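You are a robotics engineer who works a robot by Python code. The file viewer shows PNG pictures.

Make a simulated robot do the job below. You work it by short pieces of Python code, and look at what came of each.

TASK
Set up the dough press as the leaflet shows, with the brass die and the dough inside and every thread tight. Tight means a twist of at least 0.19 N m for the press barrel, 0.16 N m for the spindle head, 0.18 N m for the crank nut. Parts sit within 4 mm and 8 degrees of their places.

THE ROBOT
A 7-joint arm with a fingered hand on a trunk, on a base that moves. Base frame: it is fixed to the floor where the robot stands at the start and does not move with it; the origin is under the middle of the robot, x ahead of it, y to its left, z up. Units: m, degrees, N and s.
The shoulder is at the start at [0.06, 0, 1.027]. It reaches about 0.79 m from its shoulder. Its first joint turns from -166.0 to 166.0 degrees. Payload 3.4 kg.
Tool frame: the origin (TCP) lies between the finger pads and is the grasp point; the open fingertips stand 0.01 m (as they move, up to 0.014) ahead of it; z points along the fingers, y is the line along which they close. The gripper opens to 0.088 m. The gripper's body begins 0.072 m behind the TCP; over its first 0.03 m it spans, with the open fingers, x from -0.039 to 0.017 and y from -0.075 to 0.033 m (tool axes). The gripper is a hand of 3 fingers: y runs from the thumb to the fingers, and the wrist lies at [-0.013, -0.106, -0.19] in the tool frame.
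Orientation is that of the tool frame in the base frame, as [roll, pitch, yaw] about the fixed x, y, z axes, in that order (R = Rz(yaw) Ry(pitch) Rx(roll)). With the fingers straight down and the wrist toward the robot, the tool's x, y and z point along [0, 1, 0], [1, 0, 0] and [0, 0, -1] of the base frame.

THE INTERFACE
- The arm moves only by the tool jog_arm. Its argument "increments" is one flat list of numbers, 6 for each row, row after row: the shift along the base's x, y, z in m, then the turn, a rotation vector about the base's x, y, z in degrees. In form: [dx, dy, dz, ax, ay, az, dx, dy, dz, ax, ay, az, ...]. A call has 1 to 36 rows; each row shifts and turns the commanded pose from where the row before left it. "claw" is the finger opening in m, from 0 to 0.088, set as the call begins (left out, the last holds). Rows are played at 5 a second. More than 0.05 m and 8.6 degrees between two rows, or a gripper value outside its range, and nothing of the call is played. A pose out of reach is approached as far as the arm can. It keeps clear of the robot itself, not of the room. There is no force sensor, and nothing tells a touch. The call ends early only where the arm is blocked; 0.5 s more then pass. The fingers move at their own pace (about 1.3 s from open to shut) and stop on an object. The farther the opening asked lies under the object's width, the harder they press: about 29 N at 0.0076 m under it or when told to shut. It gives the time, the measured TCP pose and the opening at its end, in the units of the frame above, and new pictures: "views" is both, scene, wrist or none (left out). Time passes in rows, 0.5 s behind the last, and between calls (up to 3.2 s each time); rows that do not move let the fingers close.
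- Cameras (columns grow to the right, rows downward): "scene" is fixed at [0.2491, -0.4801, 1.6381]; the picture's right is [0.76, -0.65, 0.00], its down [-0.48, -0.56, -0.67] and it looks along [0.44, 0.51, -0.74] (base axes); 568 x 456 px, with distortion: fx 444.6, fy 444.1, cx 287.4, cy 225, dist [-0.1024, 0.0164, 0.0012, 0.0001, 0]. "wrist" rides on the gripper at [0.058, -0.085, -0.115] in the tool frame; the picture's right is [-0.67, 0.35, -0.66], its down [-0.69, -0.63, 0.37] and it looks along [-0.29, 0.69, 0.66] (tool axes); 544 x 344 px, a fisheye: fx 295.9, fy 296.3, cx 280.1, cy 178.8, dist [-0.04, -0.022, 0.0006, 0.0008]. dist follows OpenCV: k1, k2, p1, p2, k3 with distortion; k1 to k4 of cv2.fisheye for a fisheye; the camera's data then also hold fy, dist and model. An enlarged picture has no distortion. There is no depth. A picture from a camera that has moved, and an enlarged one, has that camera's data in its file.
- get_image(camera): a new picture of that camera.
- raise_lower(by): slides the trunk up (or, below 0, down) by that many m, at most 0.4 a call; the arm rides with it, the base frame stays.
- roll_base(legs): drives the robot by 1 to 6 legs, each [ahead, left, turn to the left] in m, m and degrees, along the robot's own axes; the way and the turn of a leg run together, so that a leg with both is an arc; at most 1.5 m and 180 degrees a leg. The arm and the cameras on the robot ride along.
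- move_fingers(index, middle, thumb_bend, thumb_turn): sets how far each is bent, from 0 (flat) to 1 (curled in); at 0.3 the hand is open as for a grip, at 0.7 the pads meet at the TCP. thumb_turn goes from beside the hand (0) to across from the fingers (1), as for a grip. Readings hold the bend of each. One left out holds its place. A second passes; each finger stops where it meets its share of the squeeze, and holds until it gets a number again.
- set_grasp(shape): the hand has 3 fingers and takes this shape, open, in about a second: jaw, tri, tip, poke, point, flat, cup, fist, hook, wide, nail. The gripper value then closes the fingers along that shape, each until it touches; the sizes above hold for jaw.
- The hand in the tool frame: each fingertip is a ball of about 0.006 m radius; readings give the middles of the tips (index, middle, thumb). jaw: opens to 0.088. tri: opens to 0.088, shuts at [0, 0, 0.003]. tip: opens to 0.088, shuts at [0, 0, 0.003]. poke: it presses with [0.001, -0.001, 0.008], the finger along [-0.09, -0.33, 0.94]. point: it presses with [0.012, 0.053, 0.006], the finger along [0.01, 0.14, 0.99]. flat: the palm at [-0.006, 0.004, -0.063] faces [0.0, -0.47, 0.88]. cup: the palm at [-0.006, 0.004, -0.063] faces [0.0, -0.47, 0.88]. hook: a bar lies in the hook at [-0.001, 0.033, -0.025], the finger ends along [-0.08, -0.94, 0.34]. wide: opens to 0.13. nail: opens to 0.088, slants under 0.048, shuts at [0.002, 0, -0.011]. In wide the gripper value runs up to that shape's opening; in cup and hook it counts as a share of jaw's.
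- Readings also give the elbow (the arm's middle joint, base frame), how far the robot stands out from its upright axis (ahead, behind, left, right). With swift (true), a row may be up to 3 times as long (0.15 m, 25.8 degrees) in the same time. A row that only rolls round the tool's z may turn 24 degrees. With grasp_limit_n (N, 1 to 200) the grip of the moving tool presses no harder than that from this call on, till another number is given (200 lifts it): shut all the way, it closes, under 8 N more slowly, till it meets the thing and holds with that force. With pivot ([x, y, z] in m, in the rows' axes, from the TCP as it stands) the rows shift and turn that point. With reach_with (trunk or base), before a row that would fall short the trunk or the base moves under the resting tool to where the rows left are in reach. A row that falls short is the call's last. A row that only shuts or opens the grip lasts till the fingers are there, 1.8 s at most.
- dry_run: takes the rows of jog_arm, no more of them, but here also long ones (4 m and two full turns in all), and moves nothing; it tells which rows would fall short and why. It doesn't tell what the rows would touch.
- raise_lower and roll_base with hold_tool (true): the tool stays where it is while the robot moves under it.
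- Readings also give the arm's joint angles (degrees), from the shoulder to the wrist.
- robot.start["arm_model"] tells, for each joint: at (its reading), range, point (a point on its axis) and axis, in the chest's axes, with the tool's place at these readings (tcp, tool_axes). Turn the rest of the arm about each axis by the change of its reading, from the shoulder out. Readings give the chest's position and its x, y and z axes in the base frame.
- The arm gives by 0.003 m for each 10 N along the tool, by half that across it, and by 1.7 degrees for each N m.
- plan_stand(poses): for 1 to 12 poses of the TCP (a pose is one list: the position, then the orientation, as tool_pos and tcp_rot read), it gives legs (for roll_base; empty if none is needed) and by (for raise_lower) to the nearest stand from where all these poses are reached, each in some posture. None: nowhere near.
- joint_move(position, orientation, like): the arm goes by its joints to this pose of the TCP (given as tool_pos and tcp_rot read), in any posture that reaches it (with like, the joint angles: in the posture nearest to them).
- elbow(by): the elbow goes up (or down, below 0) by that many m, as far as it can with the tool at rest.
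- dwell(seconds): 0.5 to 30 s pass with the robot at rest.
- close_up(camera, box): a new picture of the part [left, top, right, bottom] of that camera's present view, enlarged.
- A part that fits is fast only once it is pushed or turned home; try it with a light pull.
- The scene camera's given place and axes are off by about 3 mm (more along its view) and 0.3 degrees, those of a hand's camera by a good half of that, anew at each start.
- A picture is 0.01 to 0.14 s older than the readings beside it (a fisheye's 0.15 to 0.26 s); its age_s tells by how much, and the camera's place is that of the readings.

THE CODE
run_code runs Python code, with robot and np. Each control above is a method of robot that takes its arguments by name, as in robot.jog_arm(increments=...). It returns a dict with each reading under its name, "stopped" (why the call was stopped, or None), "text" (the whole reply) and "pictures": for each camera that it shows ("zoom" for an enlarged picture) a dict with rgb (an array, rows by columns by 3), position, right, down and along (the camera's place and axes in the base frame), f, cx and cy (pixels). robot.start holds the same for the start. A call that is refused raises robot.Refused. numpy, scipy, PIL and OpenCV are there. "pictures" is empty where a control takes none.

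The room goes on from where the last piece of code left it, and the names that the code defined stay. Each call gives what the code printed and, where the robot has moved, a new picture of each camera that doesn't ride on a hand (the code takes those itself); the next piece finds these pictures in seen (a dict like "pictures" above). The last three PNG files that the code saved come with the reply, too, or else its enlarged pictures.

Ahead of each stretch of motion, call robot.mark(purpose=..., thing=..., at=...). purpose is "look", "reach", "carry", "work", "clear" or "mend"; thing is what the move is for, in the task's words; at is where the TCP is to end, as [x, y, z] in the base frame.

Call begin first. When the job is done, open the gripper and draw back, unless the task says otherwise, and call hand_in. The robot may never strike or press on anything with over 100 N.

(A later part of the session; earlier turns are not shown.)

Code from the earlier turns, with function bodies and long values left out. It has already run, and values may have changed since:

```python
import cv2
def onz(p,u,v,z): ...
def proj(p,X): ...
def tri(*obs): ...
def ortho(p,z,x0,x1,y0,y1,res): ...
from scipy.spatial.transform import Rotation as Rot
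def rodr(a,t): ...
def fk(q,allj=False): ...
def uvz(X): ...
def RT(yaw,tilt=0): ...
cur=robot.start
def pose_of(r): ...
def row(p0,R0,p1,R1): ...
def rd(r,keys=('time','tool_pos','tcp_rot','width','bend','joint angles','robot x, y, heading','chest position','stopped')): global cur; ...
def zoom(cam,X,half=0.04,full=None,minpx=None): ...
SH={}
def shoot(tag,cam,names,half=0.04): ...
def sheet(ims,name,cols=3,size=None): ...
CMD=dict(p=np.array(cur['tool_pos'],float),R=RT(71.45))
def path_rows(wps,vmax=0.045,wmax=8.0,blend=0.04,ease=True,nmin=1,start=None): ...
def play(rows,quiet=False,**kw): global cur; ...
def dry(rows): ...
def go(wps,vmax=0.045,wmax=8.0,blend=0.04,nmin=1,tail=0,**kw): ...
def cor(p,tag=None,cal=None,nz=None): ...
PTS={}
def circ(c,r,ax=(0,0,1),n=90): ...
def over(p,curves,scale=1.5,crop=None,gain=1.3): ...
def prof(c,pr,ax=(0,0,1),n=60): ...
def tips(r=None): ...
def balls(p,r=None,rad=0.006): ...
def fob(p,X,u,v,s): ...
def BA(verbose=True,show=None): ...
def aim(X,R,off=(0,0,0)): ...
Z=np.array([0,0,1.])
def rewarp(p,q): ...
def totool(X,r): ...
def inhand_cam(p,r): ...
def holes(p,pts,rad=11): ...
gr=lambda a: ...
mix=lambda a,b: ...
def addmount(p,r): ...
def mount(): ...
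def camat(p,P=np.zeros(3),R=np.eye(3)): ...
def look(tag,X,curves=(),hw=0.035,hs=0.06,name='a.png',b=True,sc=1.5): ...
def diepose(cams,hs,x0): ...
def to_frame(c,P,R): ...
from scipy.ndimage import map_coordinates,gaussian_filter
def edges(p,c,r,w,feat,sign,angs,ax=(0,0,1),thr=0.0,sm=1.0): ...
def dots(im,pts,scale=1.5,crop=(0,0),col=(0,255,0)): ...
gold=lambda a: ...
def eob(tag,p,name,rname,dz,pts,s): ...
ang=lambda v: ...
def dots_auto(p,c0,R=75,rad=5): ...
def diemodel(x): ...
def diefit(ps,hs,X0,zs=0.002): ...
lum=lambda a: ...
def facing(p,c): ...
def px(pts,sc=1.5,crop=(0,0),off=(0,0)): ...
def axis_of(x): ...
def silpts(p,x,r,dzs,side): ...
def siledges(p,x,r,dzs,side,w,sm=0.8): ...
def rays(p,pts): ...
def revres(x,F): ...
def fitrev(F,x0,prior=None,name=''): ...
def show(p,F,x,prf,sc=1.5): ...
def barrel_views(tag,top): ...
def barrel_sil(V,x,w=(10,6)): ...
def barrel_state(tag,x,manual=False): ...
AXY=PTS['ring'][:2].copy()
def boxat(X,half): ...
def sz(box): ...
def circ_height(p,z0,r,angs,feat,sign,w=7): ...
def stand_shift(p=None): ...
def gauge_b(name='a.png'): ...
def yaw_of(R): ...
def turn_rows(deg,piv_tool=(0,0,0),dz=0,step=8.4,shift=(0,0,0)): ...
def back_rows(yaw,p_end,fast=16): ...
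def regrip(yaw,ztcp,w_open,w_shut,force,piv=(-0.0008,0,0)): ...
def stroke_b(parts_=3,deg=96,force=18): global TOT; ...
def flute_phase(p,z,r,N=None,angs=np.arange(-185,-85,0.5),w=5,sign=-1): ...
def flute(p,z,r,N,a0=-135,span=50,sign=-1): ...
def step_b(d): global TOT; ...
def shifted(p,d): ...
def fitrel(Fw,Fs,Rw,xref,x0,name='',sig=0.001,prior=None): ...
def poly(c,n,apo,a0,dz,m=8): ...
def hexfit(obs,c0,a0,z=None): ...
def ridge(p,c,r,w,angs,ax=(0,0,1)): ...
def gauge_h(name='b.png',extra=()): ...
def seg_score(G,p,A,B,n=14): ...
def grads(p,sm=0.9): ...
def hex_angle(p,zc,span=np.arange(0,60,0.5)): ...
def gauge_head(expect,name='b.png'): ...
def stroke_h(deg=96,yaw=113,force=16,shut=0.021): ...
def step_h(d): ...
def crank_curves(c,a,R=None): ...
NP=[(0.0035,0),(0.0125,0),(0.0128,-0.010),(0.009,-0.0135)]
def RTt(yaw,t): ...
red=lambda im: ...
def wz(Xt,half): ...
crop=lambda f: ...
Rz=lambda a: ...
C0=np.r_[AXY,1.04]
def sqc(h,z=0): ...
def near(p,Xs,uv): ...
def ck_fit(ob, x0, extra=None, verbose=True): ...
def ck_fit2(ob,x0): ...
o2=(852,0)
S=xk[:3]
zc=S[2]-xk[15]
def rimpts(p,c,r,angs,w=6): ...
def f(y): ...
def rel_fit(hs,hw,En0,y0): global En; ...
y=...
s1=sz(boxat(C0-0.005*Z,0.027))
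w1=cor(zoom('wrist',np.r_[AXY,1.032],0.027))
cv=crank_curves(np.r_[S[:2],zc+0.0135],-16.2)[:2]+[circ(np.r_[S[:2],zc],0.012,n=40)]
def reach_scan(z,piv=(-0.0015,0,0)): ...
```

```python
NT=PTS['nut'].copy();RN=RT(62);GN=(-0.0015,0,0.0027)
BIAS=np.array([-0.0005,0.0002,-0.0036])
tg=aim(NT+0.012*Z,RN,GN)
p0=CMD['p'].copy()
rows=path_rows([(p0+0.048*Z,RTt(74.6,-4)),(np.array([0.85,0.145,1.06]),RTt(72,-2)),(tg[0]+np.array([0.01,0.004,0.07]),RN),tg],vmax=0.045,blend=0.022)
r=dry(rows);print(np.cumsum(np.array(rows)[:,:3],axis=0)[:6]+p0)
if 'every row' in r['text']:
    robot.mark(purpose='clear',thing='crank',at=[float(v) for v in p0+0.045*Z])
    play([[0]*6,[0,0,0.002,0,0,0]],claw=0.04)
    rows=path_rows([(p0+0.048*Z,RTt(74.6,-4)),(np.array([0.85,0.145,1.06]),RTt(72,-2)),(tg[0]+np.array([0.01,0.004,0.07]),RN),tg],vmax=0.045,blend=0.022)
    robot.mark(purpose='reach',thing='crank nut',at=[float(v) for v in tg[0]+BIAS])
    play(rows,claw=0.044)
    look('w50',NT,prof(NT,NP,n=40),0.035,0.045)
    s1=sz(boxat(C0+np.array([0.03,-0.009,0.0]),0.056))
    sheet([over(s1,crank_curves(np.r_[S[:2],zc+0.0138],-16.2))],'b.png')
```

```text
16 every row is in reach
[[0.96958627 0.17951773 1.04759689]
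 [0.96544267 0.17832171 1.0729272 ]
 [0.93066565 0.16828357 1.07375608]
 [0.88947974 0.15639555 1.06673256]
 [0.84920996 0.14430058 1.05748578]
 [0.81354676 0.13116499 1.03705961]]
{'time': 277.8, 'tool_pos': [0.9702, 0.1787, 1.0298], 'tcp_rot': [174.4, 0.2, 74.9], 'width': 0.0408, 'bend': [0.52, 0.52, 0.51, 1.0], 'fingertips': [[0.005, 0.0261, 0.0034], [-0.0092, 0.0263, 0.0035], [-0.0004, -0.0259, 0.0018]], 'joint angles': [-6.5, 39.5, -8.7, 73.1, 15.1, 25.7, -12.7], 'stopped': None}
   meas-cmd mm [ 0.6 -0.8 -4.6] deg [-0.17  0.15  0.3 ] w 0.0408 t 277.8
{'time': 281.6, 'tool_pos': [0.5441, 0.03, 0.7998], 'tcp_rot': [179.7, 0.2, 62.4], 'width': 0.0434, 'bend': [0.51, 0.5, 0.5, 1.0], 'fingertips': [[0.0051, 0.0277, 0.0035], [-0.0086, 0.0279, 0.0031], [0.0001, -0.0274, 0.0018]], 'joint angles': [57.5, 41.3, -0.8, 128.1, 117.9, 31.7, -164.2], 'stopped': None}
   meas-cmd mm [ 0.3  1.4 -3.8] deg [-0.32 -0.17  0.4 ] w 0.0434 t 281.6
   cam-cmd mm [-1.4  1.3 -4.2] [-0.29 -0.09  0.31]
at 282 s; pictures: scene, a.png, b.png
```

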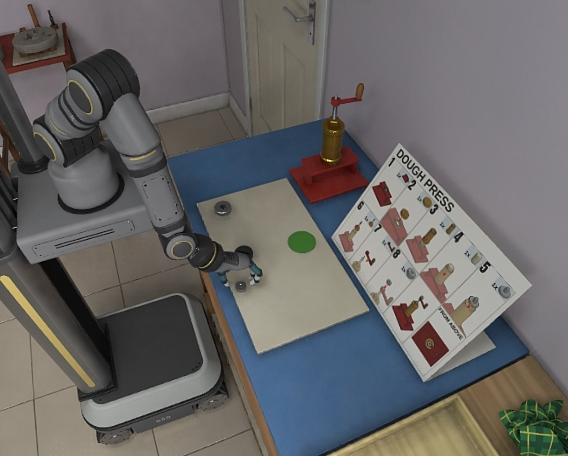

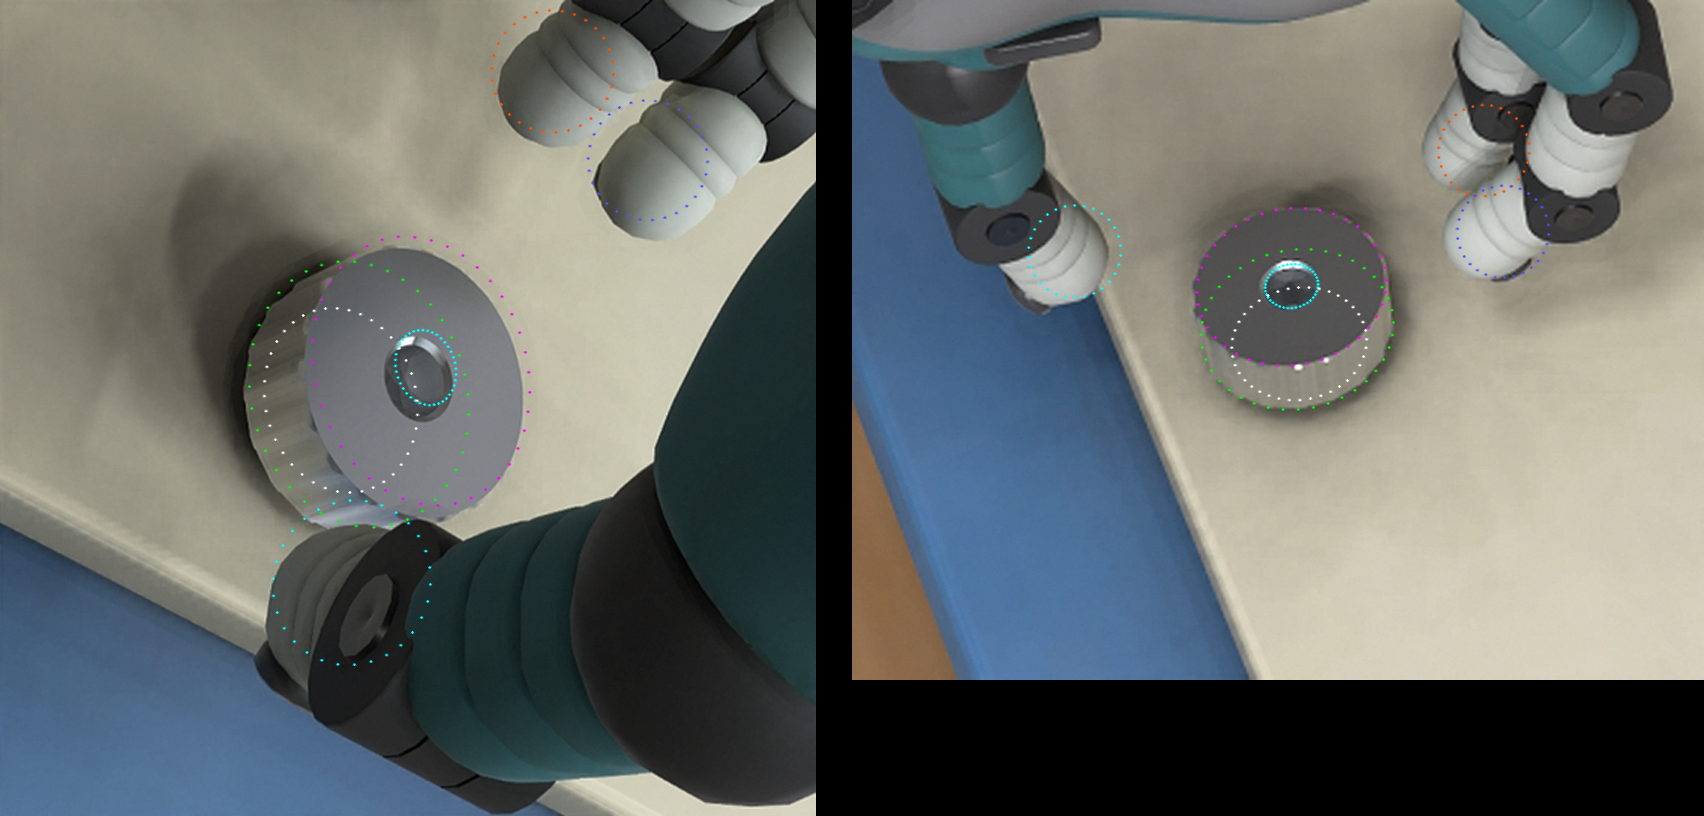

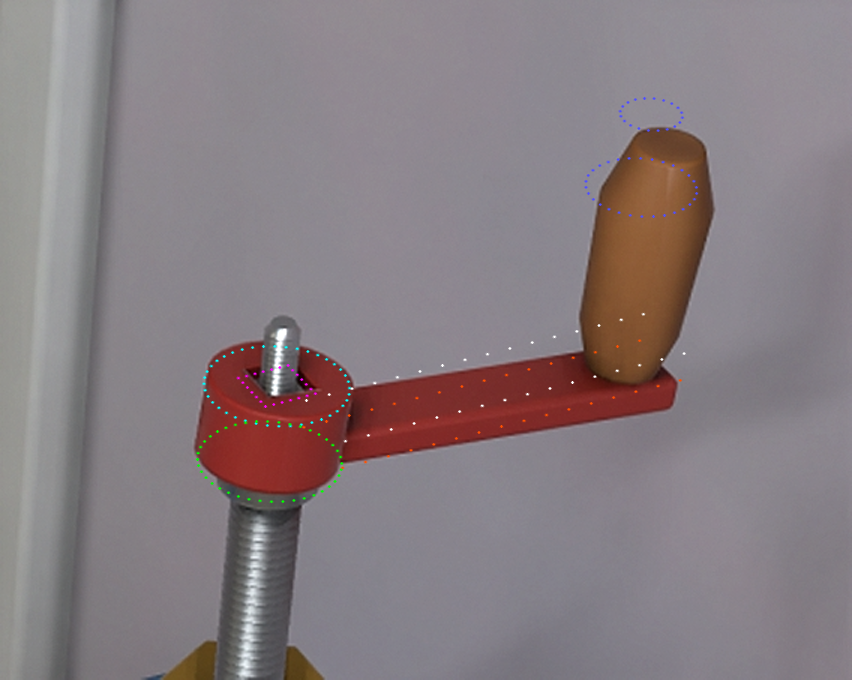

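```python
w=cor(SH['w50','w']);sN=cor(SH['w50','s'])
blue=lambda im:im[...,2]-im[...,1]
Ew1=edges(w,NT+np.array([-0.0008,0.0004,0]),0.0125,10,lum,1,np.arange(-150,-10,5))
Ew2=edges(w,NT+np.array([-0.0008,0.0004,0]),0.0125,8,blue,-1,np.arange(20,110,5))
Es1=edges(sN,NT,0.0125,5,lum,1,np.arange(0,360,8))
sheet([dots(dots(over(w,[]),Ew1),Ew2),dots(over(sN,[]),Es1)],'a.png',2)
Fw=[(w,'rim',0.0125,0,np.vstack([Ew1,Ew2])),(w,'pt',0,0,px([(419,377)]))];Fs=[(sN,'rim',0.0125,0,Es1),(sN,'pt',0,0,px([(1291,284)],off=o2))]
xn=fitrev(Fw+Fs,np.r_[NT,0,0],prior=lambda x:np.r_[x[3]/0.002,x[4]/0.002])
# in the tool frame, wrist only, with the height held
wt=camat(SH['w50','w'],CMD['p']+np.array([0,0,-0.004]),Rot.from_rotvec([-0.3,-0.13,0.35],degrees=True).as_matrix()@CMD['R'])
xt=fitrev([(wt,*f[1:]) for f in Fw],np.r_[NT,0,0],prior=lambda x:np.r_[(x[2]-NT[2])/0.0001,x[3]/0.002,x[4]/0.002])
print('nut - cmd, tool axes mm',(RN.T@(xt[:3]-CMD['p']-np.array([0,0,-0.004]))*1e3).round(2), ((xt[:3]-NT)*1e3).round(2))
xt2=fitrev([(wt,*f[1:]) for f in Fw],np.r_[NT,0,0],prior=lambda x:np.r_[x[3]/0.002,x[4]/0.002])
print('free height',(RN.T@(xt2[:3]-CMD['p']-np.array([0,0,-0.004]))*1e3).round(2))
```

```text
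at [0.5421 0.0278 0.7849] tilt deg [ 0.1  -0.08] sd [0.08 0.04 0.07] [0.17 0.14] res mm [-0.17, -0.04, 0.05, 0.35]
 at [0.5419 0.0275 0.7853] tilt deg [-0.01 -0.04] sd [0.08 0.1  0.11] [0.11 0.12] res mm [-0.05, 0.07]
nut - cmd, tool axes mm [-1.9  -1.17 14.34] [-0.72 -0.   -0.04]
 at [0.5423 0.0269 0.7845] tilt deg [-0.  0.] sd [0.2  0.33 0.44] [0.11 0.11] res mm [-0.01, 0.05]
free height [-2.24 -0.6  15.1 ]
at 282 s; pictures: a.png
```

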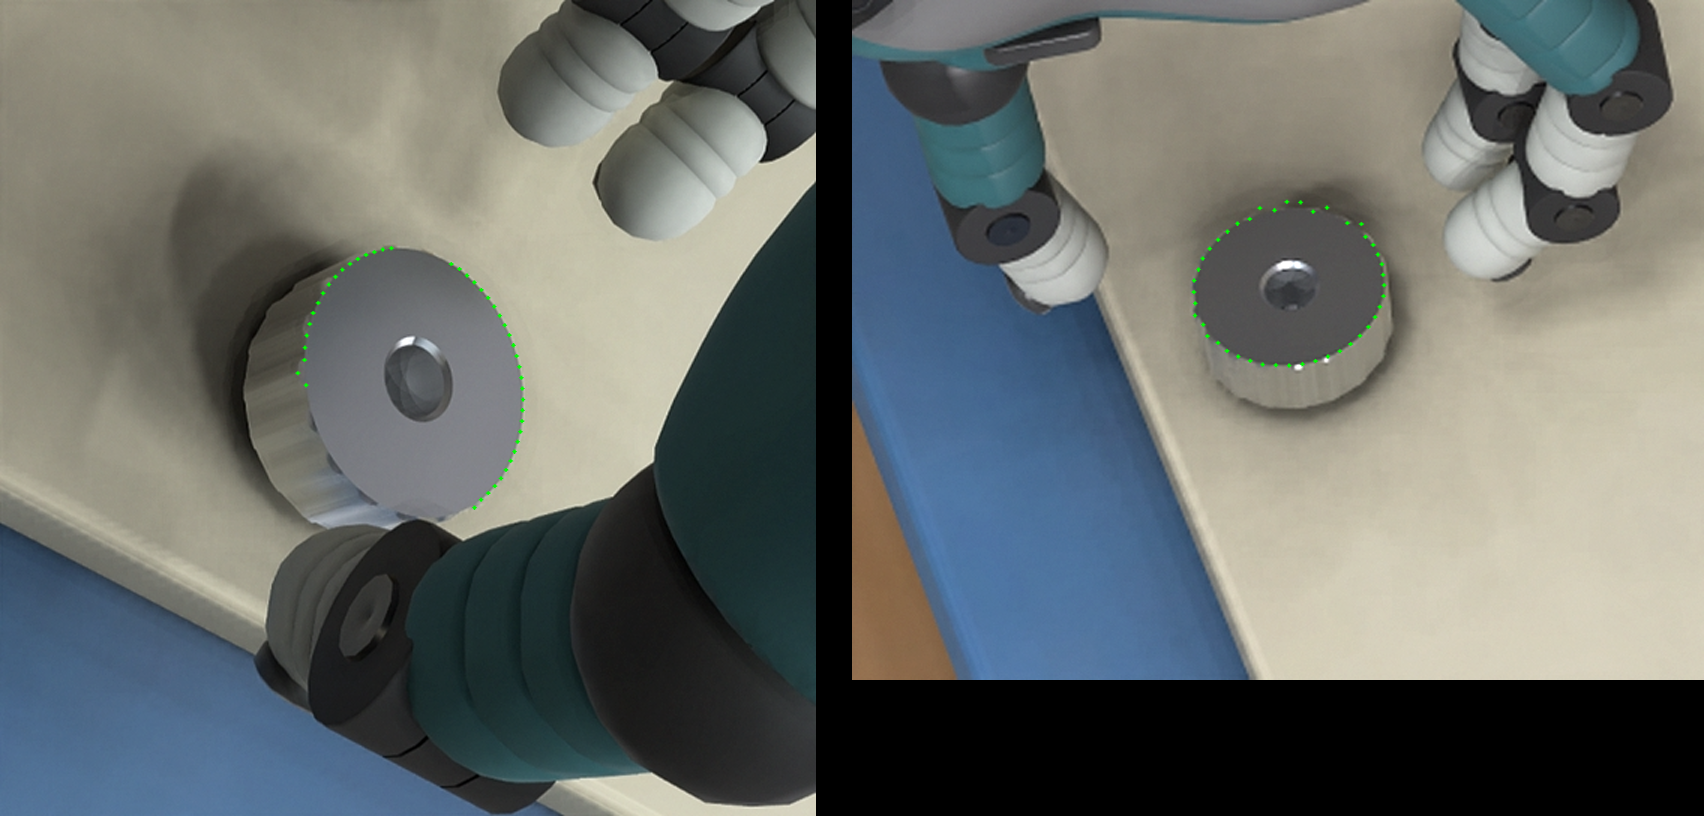

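```python
a=robot.close_up(camera='scene',box=[365,255,440,335])['pictures']['zoom'];b=robot.close_up(camera='scene',box=[395,258,425,290])['pictures']['zoom'];c=robot.close_up(camera='scene',box=[385,290,460,375])['pictures']['zoom']
sheet([over(z,[],1.3,gain=1.15) for z in (a,b,c)],'a.png',2)
```

```text
at 282 s; pictures: a.png
```

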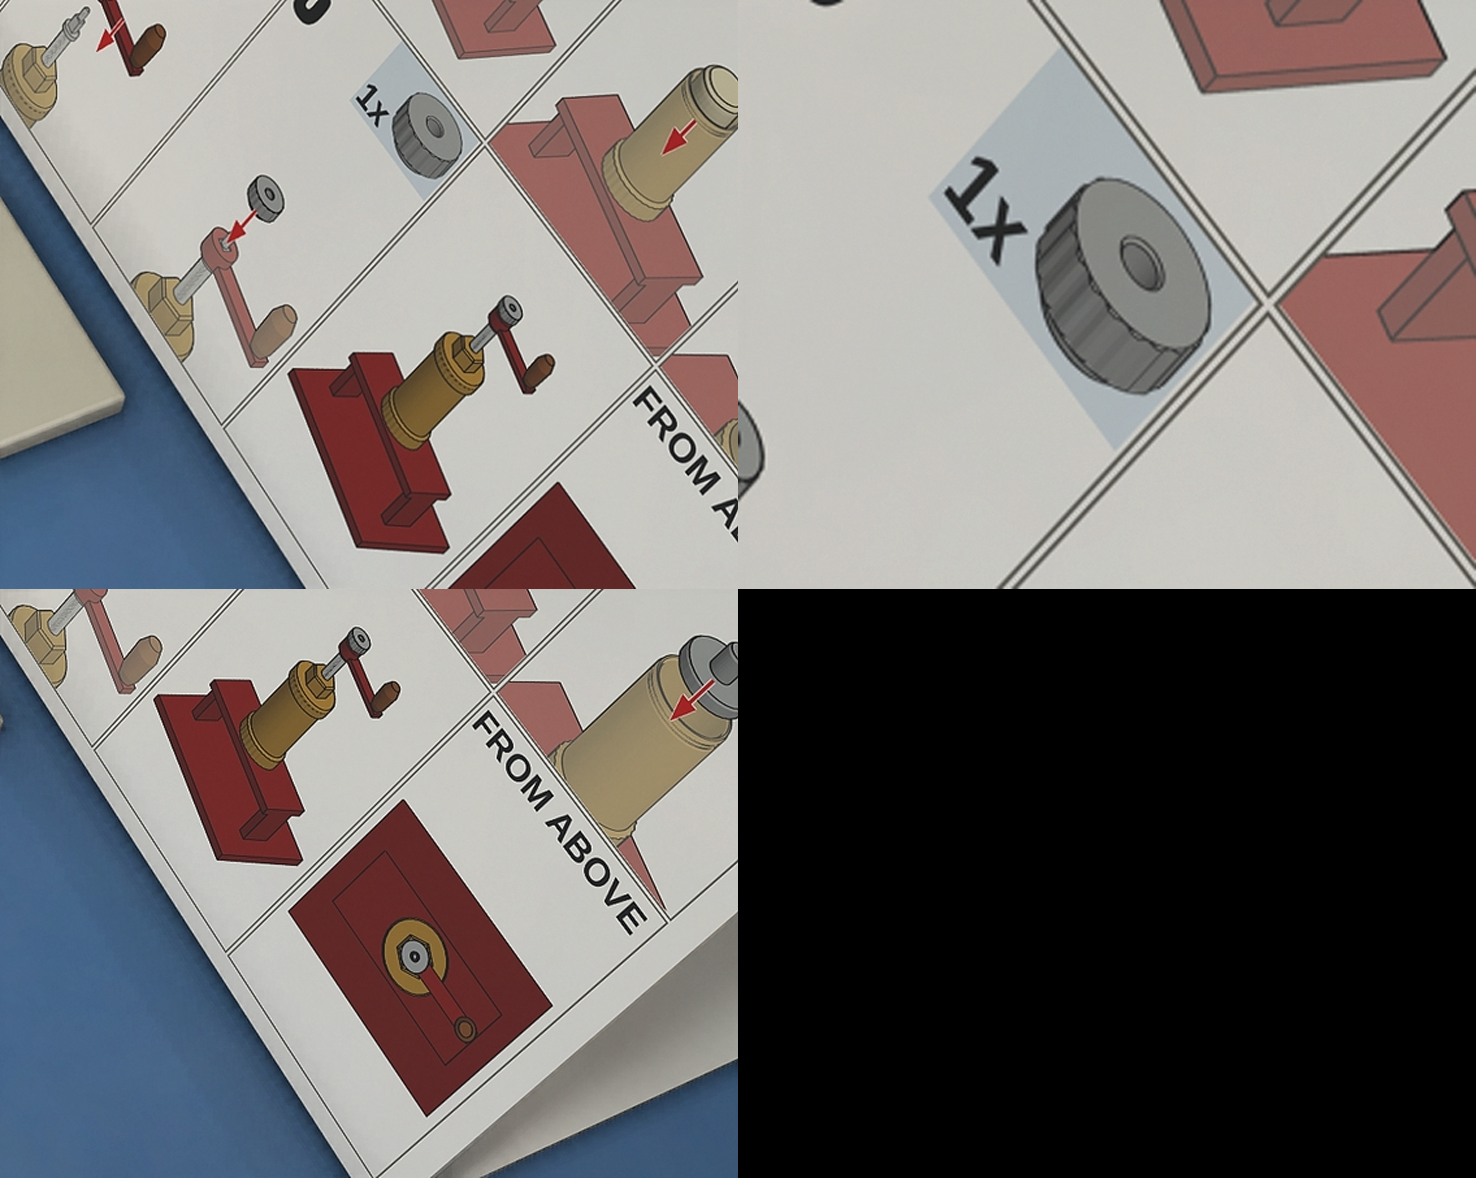

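```python
d=RN@np.array([-0.0003,-0.0008,0.0158])
robot.mark(purpose='reach',thing='crank nut',at=[float(v) for v in CMD['p']+d+BIAS])
go([(CMD['p']+d,RN)],vmax=0.008,claw=0.038)
play([[0]*6],claw=0.014,grasp_limit_n=14)
look('w51',NT,prof(NT,NP,n=40),0.035,0.045)
```

```text
{'time': 282.5, 'tool_pos': [0.5411, 0.0289, 0.784], 'tcp_rot': [179.7, 0.2, 62.4], 'width': 0.0368, 'bend': [0.52, 0.54, 0.52, 1.0], 'fingertips': [[0.0055, 0.0245, 0.004], [-0.0087, 0.0239, 0.0023], [-0.0003, -0.024, 0.0024]], 'joint angles': [56.9, 44.9, -1.7, 126.4, 120.1, 33.2, -166.7], 'stopped': None}
   meas-cmd mm [-1.9  0.2 -3.8] deg [-0.32 -0.17  0.4 ] w 0.0368 t 282.5
{'time': 283.8, 'tool_pos': [0.541, 0.0289, 0.7839], 'tcp_rot': [179.7, 0.2, 62.4], 'width': 0.0209, 'bend': [0.62, 0.6, 0.61, 1.0], 'fingertips': [[0.0052, 0.0148, 0.0032], [-0.0092, 0.0166, 0.003], [-0.0006, -0.014, 0.0024]], 'joint angles': [56.9, 44.9, -1.7, 126.4, 120.1, 33.2, -166.7], 'stopped': None}
   meas-cmd mm [-2.   0.2 -3.9] deg [-0.32 -0.17  0.4 ] w 0.0209 t 283.8
   cam-cmd mm [-3.   0.2 -3.9] [-0.26 -0.19  0.4 ]
at 284 s; pictures: scene, a.png
```

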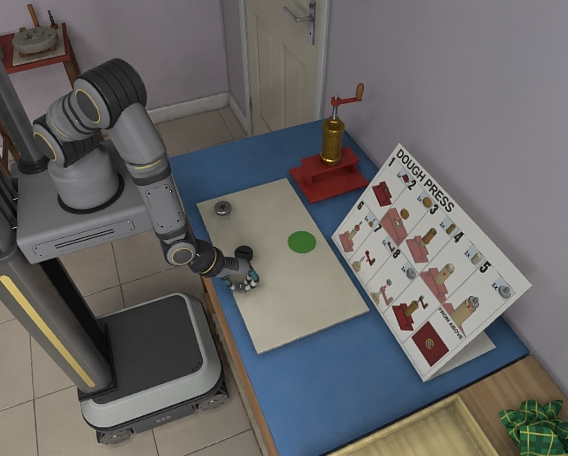

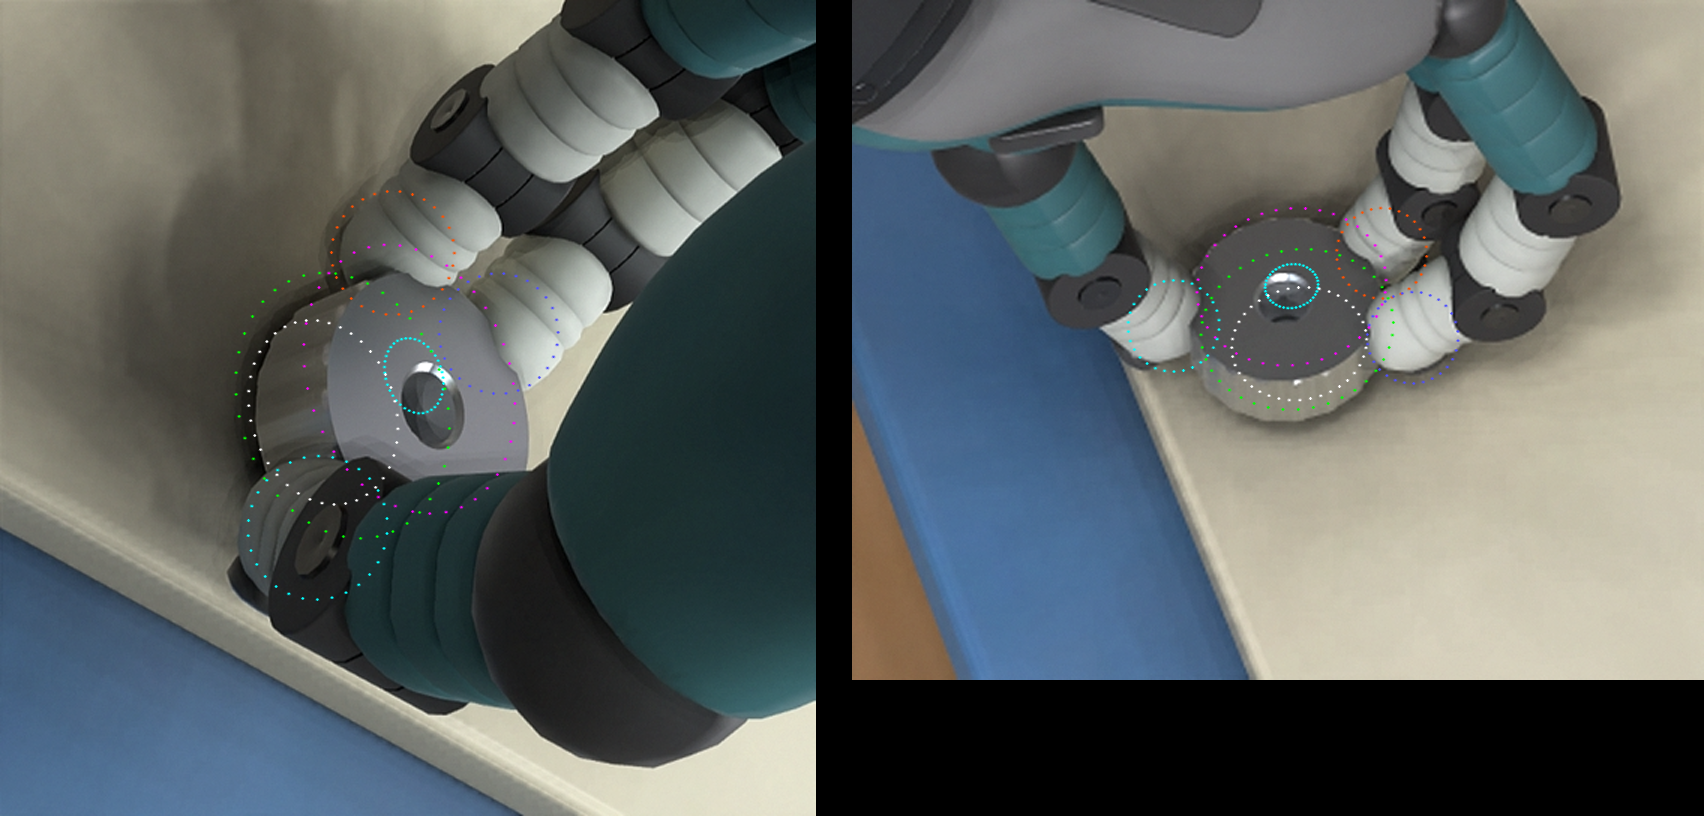

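```python
w=cor(SH['w51','w']);sN=cor(SH['w51','s'])
g=np.array([0.5405,0.0258,0.7853])
Es1=edges(sN,g,0.0125,4,lum,1,np.r_[np.arange(-175,-70,6),np.arange(50,130,6)])
wt=camat(SH['w51','w'],CMD['p']+np.array([-0.0022,0.0002,-0.0039]),Rot.from_rotvec([-0.3,-0.17,0.4],degrees=True).as_matrix()@CMD['R'])
g2=onz(wt,*px([(433,405)])[0],0.7853)
Ew1=edges(wt,g2,0.0125,6,lum,1,np.arange(-120,-85,4));Ew2=edges(wt,g2,0.0125,6,blue,-1,np.arange(10,115,5))
Fw=[(wt,'rim',0.0125,0,np.vstack([Ew1,Ew2])),(wt,'pt',0,0,px([(433,405)]))];Fs=[(sN,'rim',0.0125,0,Es1),(sN,'pt',0,0,px([(1283,297)],off=o2))]
sheet([dots(dots(over(w,[]),Ew1),Ew2),dots(over(sN,[]),Es1)],'a.png',2)
xs=fitrev(Fs,np.r_[g,0,0],prior=lambda x:np.r_[(x[2]-0.7851)/0.0001,x[3]/0.02,x[4]/0.02],name='scene')
xt=fitrev(Fw,np.r_[g2,0,0],prior=lambda x:np.r_[(x[2]-0.7851)/0.0003,x[3]/0.03,x[4]/0.03],name='wrist')
Pt=CMD['p']+np.array([-0.0022,0.0002,-0.0039])
print('nut in tool mm',(RN.T@(xt[:3]-Pt)*1e3).round(2),(RN.T@(xs[:3]-Pt)*1e3).round(2))
```

```text
scene at [0.5404 0.0263 0.7851] tilt deg [ 1.54 -0.54] sd [0.11 0.09 0.1 ] [0.95 0.54] res mm [0.02, 0.04]
wrist at [0.5399 0.0257 0.7851] tilt deg [-0.14 -2.21] sd [0.18 0.26 0.3 ] [1.17 0.47] res mm [-0.02, 0.02]
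nut in tool mm [-3.28  0.7  -1.16] [-2.52  0.9  -1.18]
at 284 s; pictures: a.png
```

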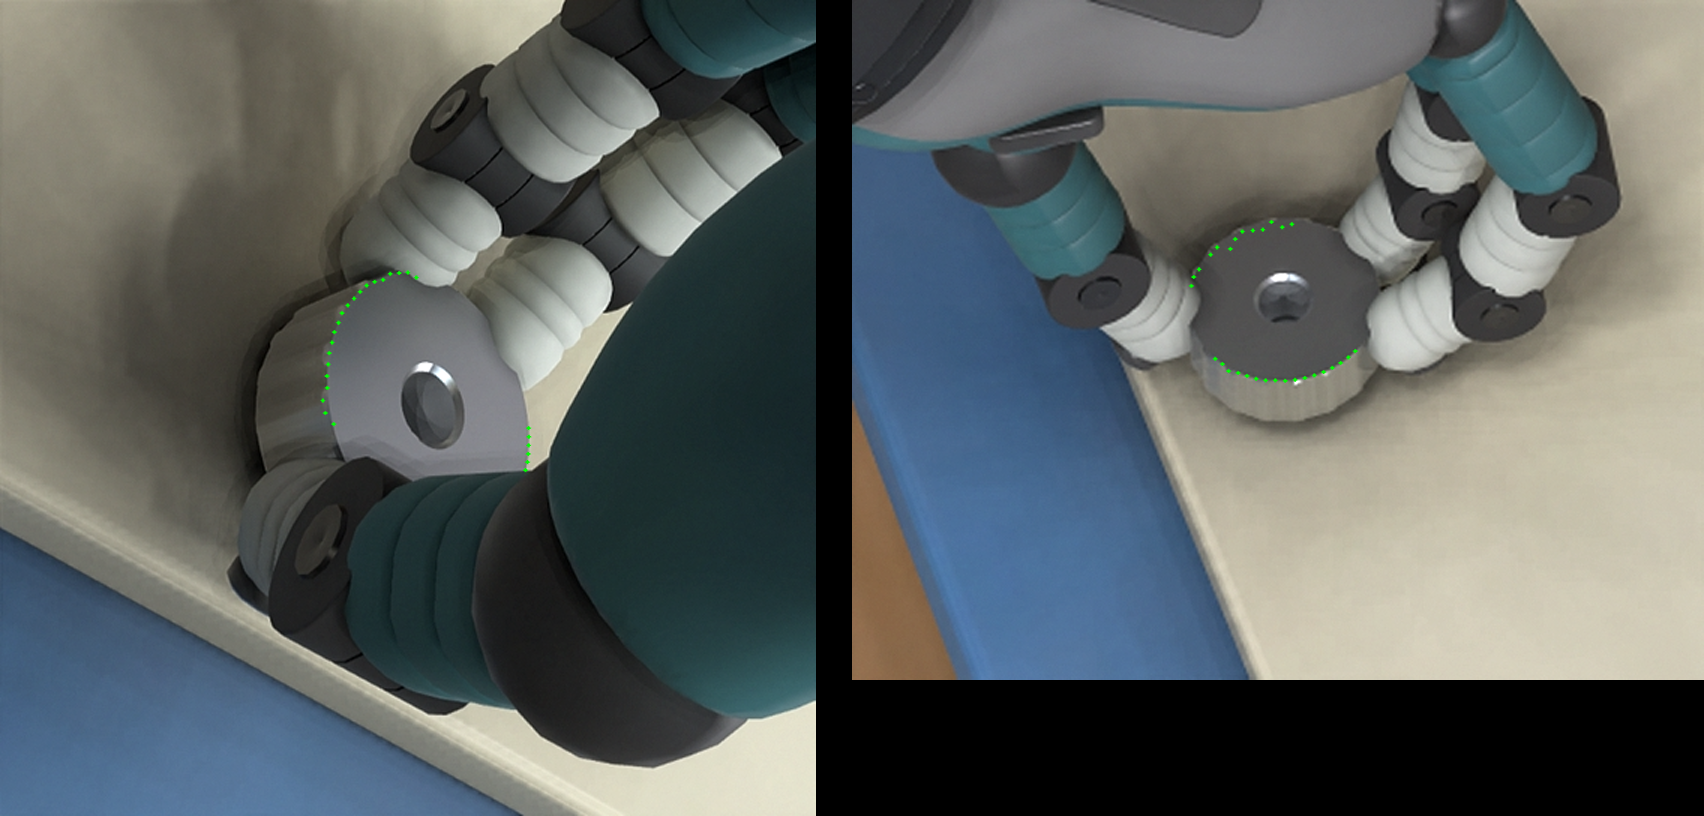

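```python
NUT_T=np.array([-0.003,0.0008,-0.0012])
robot.mark(purpose='carry',thing='crank nut',at=[0.9684,0.1754,1.06])
go([(CMD['p']+np.array([0.002,0.001,0.035]),RN)],vmax=0.015)
P,R=pose_of(cur);c=P+R@NUT_T
look('w52',c,prof(c,NP,n=40),0.035,0.045)
f0=SH['w51','full']['rgb'];f1=SH['w52','full']['rgb'];c_=proj(camat(SH['w52','full']),NUT_T)[0].astype(int)
crop=lambda f:cv2.resize(np.clip(f[c_[1]-45:c_[1]+45,c_[0]-50:c_[0]+40]*1.4,0,255).astype(np.uint8),None,fx=7,fy=7,interpolation=cv2.INTER_CUBIC)
sheet([crop(f0),crop(f1)],'b.png',2)
```

```text
{'time': 285.1, 'tool_pos': [0.5428, 0.0285, 0.8186], 'tcp_rot': [-179.9, 0.0, 62.4], 'width': 0.0185, 'bend': [0.62, 0.6, 0.62, 1.0], 'fingertips': [[0.0052, 0.0148, 0.0032], [-0.0096, 0.0171, 0.0027], [-0.0006, -0.014, 0.0024]], 'joint angles': [57.3, 36.8, -0.9, 129.5, 112.9, 29.9, -158.3], 'stopped': None}
   meas-cmd mm [-2.2 -1.2 -4.2] deg [0.05 0.09 0.4 ] w 0.0185 t 285.1
   cam-cmd mm [-2.4 -0.2 -2.2] [0.   0.05 0.38]
at 285 s; pictures: scene, a.png, b.png
```

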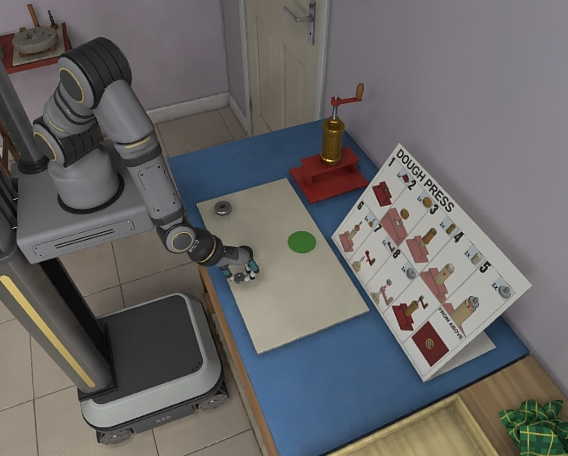

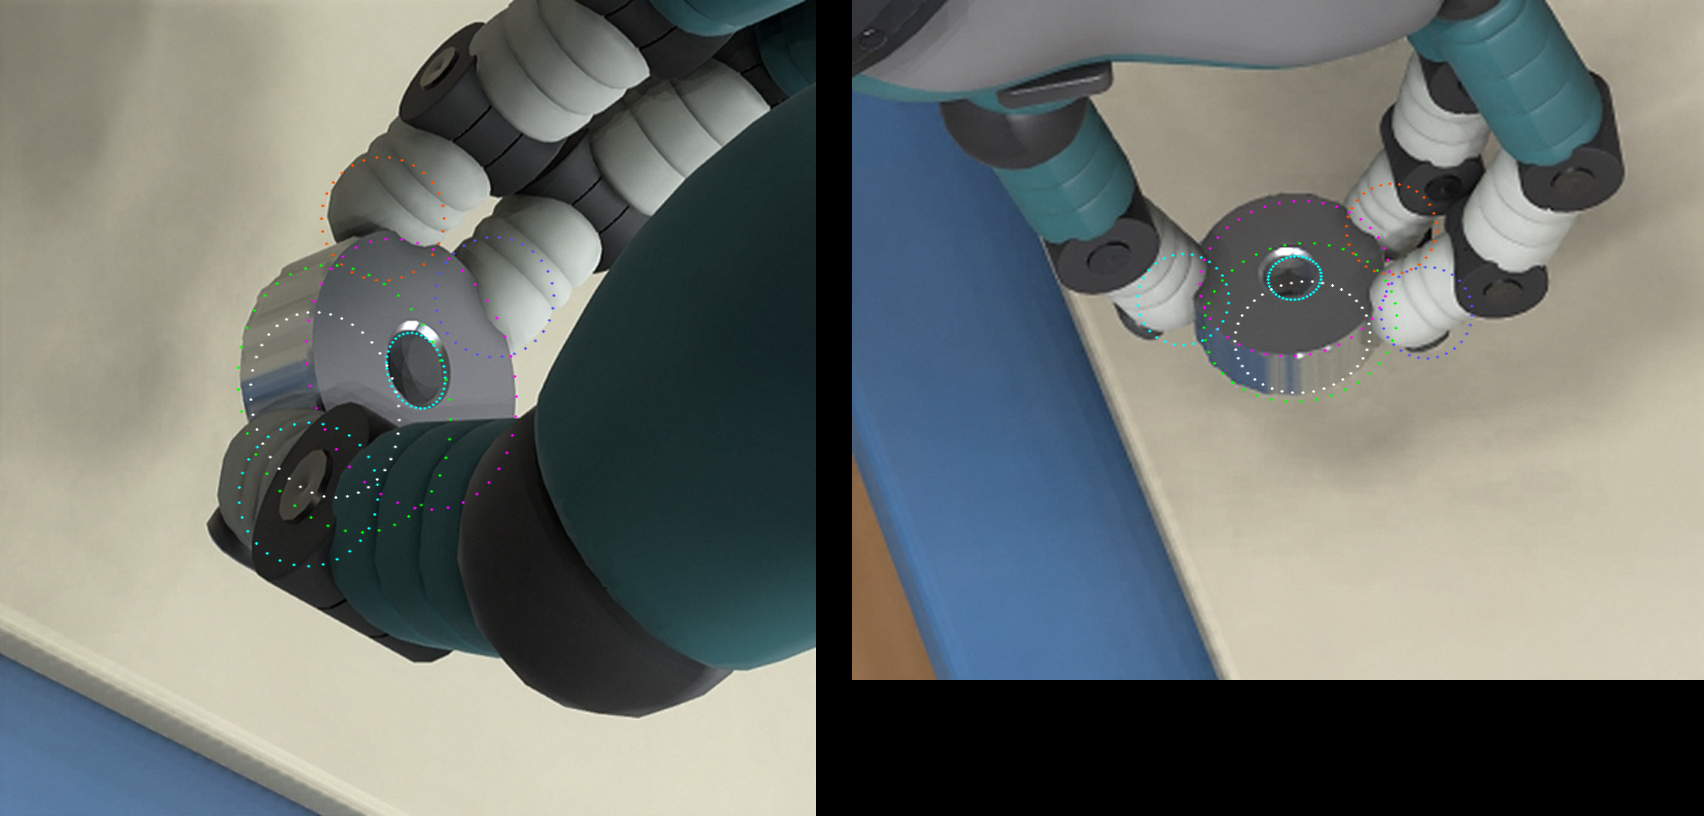

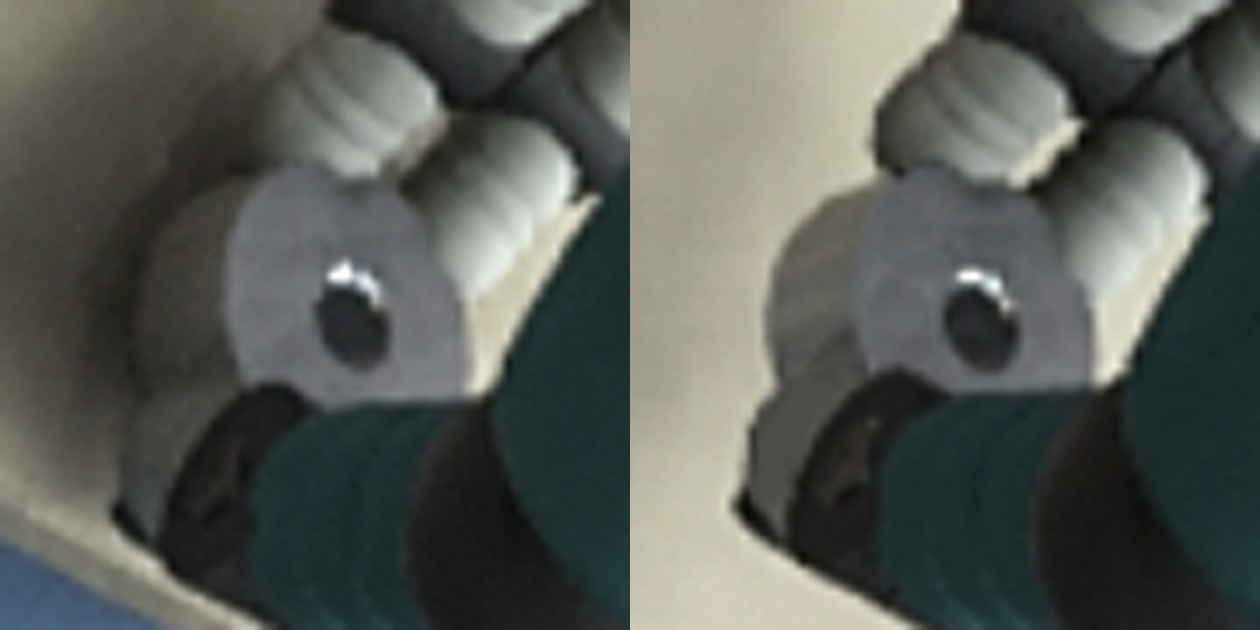

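```python
sN=sz(boxat(c,0.022));w=cor(zoom('wrist',c,0.022))
sheet([over(sN,[],1.8,gain=1.4)],'a.png');sheet([over(w,[],1.8,gain=1.4)],'b.png')
```

```text
at 285 s; pictures: a.png, b.png
```

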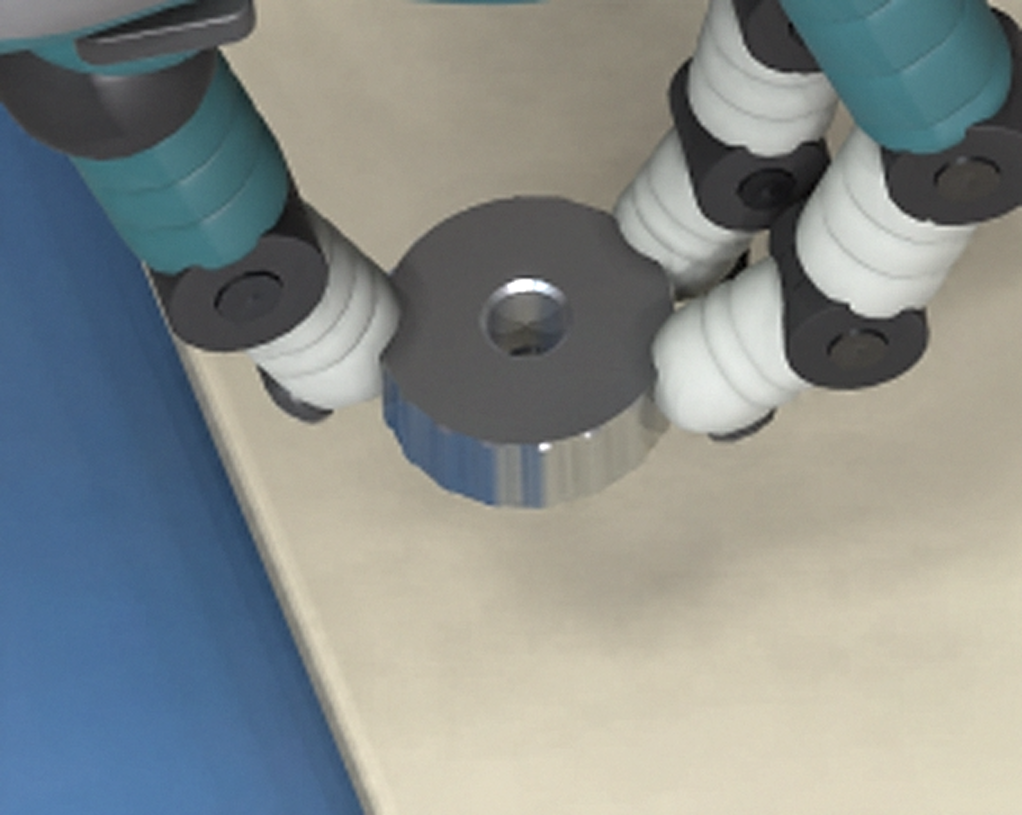

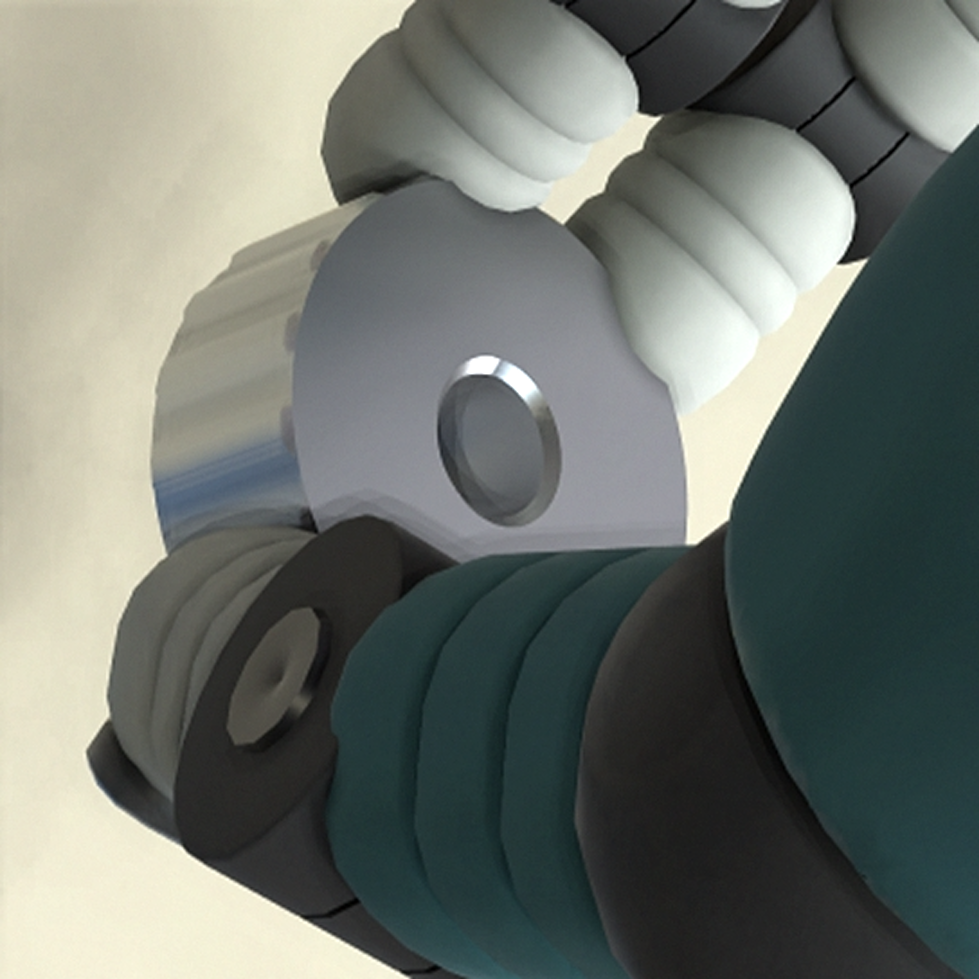

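```python
def cedge(p,x,r,dz,angs,w,sm=0.9):
    a=axis_of(x);c=x[:3]+a*dz;F=np.dstack([gaussian_filter(p['rgb'][...,k].astype(float),sm) for k in range(3)]);out=[]
    e1=np.cross([0,1,0],a);e1/=np.linalg.norm(e1);e2=np.cross(a,e1);g=lambda t,r:proj(p,c+r*(np.cos(t)*e1+np.sin(t)*e2))[0]
    for t in np.radians(angs):
        q=g(t,r);tt=g(t+.01,r)-g(t-.01,r);n=np.array([tt[1],-tt[0]]);n/=np.linalg.norm(n);s=np.arange(-w,w+.01,.25);P=q+s[:,None]*n
        if P.min()<2 or P[:,0].max()>F.shape[1]-3 or P[:,1].max()>F.shape[0]-3: continue
        d=np.linalg.norm([np.gradient(map_coordinates(F[...,k],[P[:,1],P[:,0]],order=3,prefilter=False)) for k in range(3)],axis=0);i=d.argmax()
        if 0<i<len(s)-1 and d[i]*4>2: out.append(P[i])
    return np.array(out).reshape(-1,2)
w0=cor(SH['w50','w']);s0=cor(SH['w50','s'])
x0=fitrev([(w0,'rim',0.0125,0,np.vstack([edges(w0,NT+np.array([-0.0008,0.0004,0]),0.0125,10,lum,1,np.arange(-150,-10,5)),edges(w0,NT+np.array([-0.0008,0.0004,0]),0.0125,8,blue,-1,np.arange(20,100,5))])),(w0,'pt',0,0,px([(419,377)]))],np.r_[NT,0,0],prior=lambda x:np.r_[x[3]/0.001,x[4]/0.001])
Eb=cedge(w0,x0,0.0128,-0.010,np.arange(60,150,3),4);Eh=cedge(w0,x0,0.0039,0,np.arange(0,360,12),2.5)
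print('bottom res',np.median(revres(x0,[(w0,'rim',0.0128,-0.010,Eb)])[0])*1e3,'hole',np.median(revres(x0,[(w0,'rim',0.0039,0,Eh)])[0])*1e3)
def nut_feats(w,sN,xw,xs,yaw,ww=5,ws=4):
    o=yaw-62
    Fw=[(w,'rim',0.0125,0,cedge(w,xw,0.0125,0,np.r_[np.arange(15,110,4),np.arange(-112,-85,3)]+o,ww)),(w,'rim',0.0128,-0.010,cedge(w,xw,0.0128,-0.010,np.arange(50,115,3)+o,ww)),(w,'rim',0.0039,0,cedge(w,xw,0.0039,0,np.arange(0,360,15),ww*0.6))]
    Fs=[(sN,'rim',0.0125,0,cedge(sN,xs,0.0125,0,np.r_[np.arange(-175,-75,5),np.arange(45,125,5)]+o,ws)),(sN,'rim',0.0128,-0.010,cedge(sN,xs,0.0128,-0.010,np.arange(-175,-75,5)+o,ws))]
    return Fw,Fs
cw=onz(w,*px([(499,440)],1.8)[0],c[2]);cs=onz(sN,*px([(526,316)],1.8)[0],c[2])
xw=np.r_[cw,0,0];xs=np.r_[cs,0,0]
for it in range(2):
    Fw,Fs=nut_feats(w,sN,xw,xs,62,9-4*it,6-2*it);xw=fitrev(Fw,xw,name='wrist');xs=fitrev(Fs,xs,prior=lambda x:np.r_[(x[2]-c[2])/0.0005],name='scene')
sheet([dots(over(w,prof(xw[:3],NP[1:3],axis_of(xw),30)),np.vstack([f[4] for f in Fw])),dots(over(sN,prof(xs[:3],NP[1:3],axis_of(xs),30)),np.vstack([f[4] for f in Fs]))],'a.png',2)
```

```text
at [0.5415 0.0278 0.7847] tilt deg [0. 0.] sd [0.21 0.34 0.44] [0.06 0.06] res mm [-0.01, 0.05]
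bottom res -0.29965185611332396 hole 0.034760638518435645
wrist at [0.5423 0.0261 0.821 ] tilt deg [-0.1  -1.91] sd [0.21 0.33 0.44] [1.1  0.48] res mm [0.02, -0.07, 0.03]
scene at [0.5421 0.0267 0.8197] tilt deg [-0.49 -4.07] sd [0.19 0.32 0.51] [0.67 0.48] res mm [-0.01, -0.06]
wrist at [0.5423 0.0261 0.821 ] tilt deg [ 0.05 -2.24] sd [0.2  0.32 0.43] [1.03 0.43] res mm [0.02, -0.07, 0.04]
scene at [0.5421 0.0267 0.8197] tilt deg [-0.61 -4.03] sd [0.19 0.32 0.51] [0.68 0.49] res mm [-0.0, -0.07]
at 285 s; pictures: a.png
```

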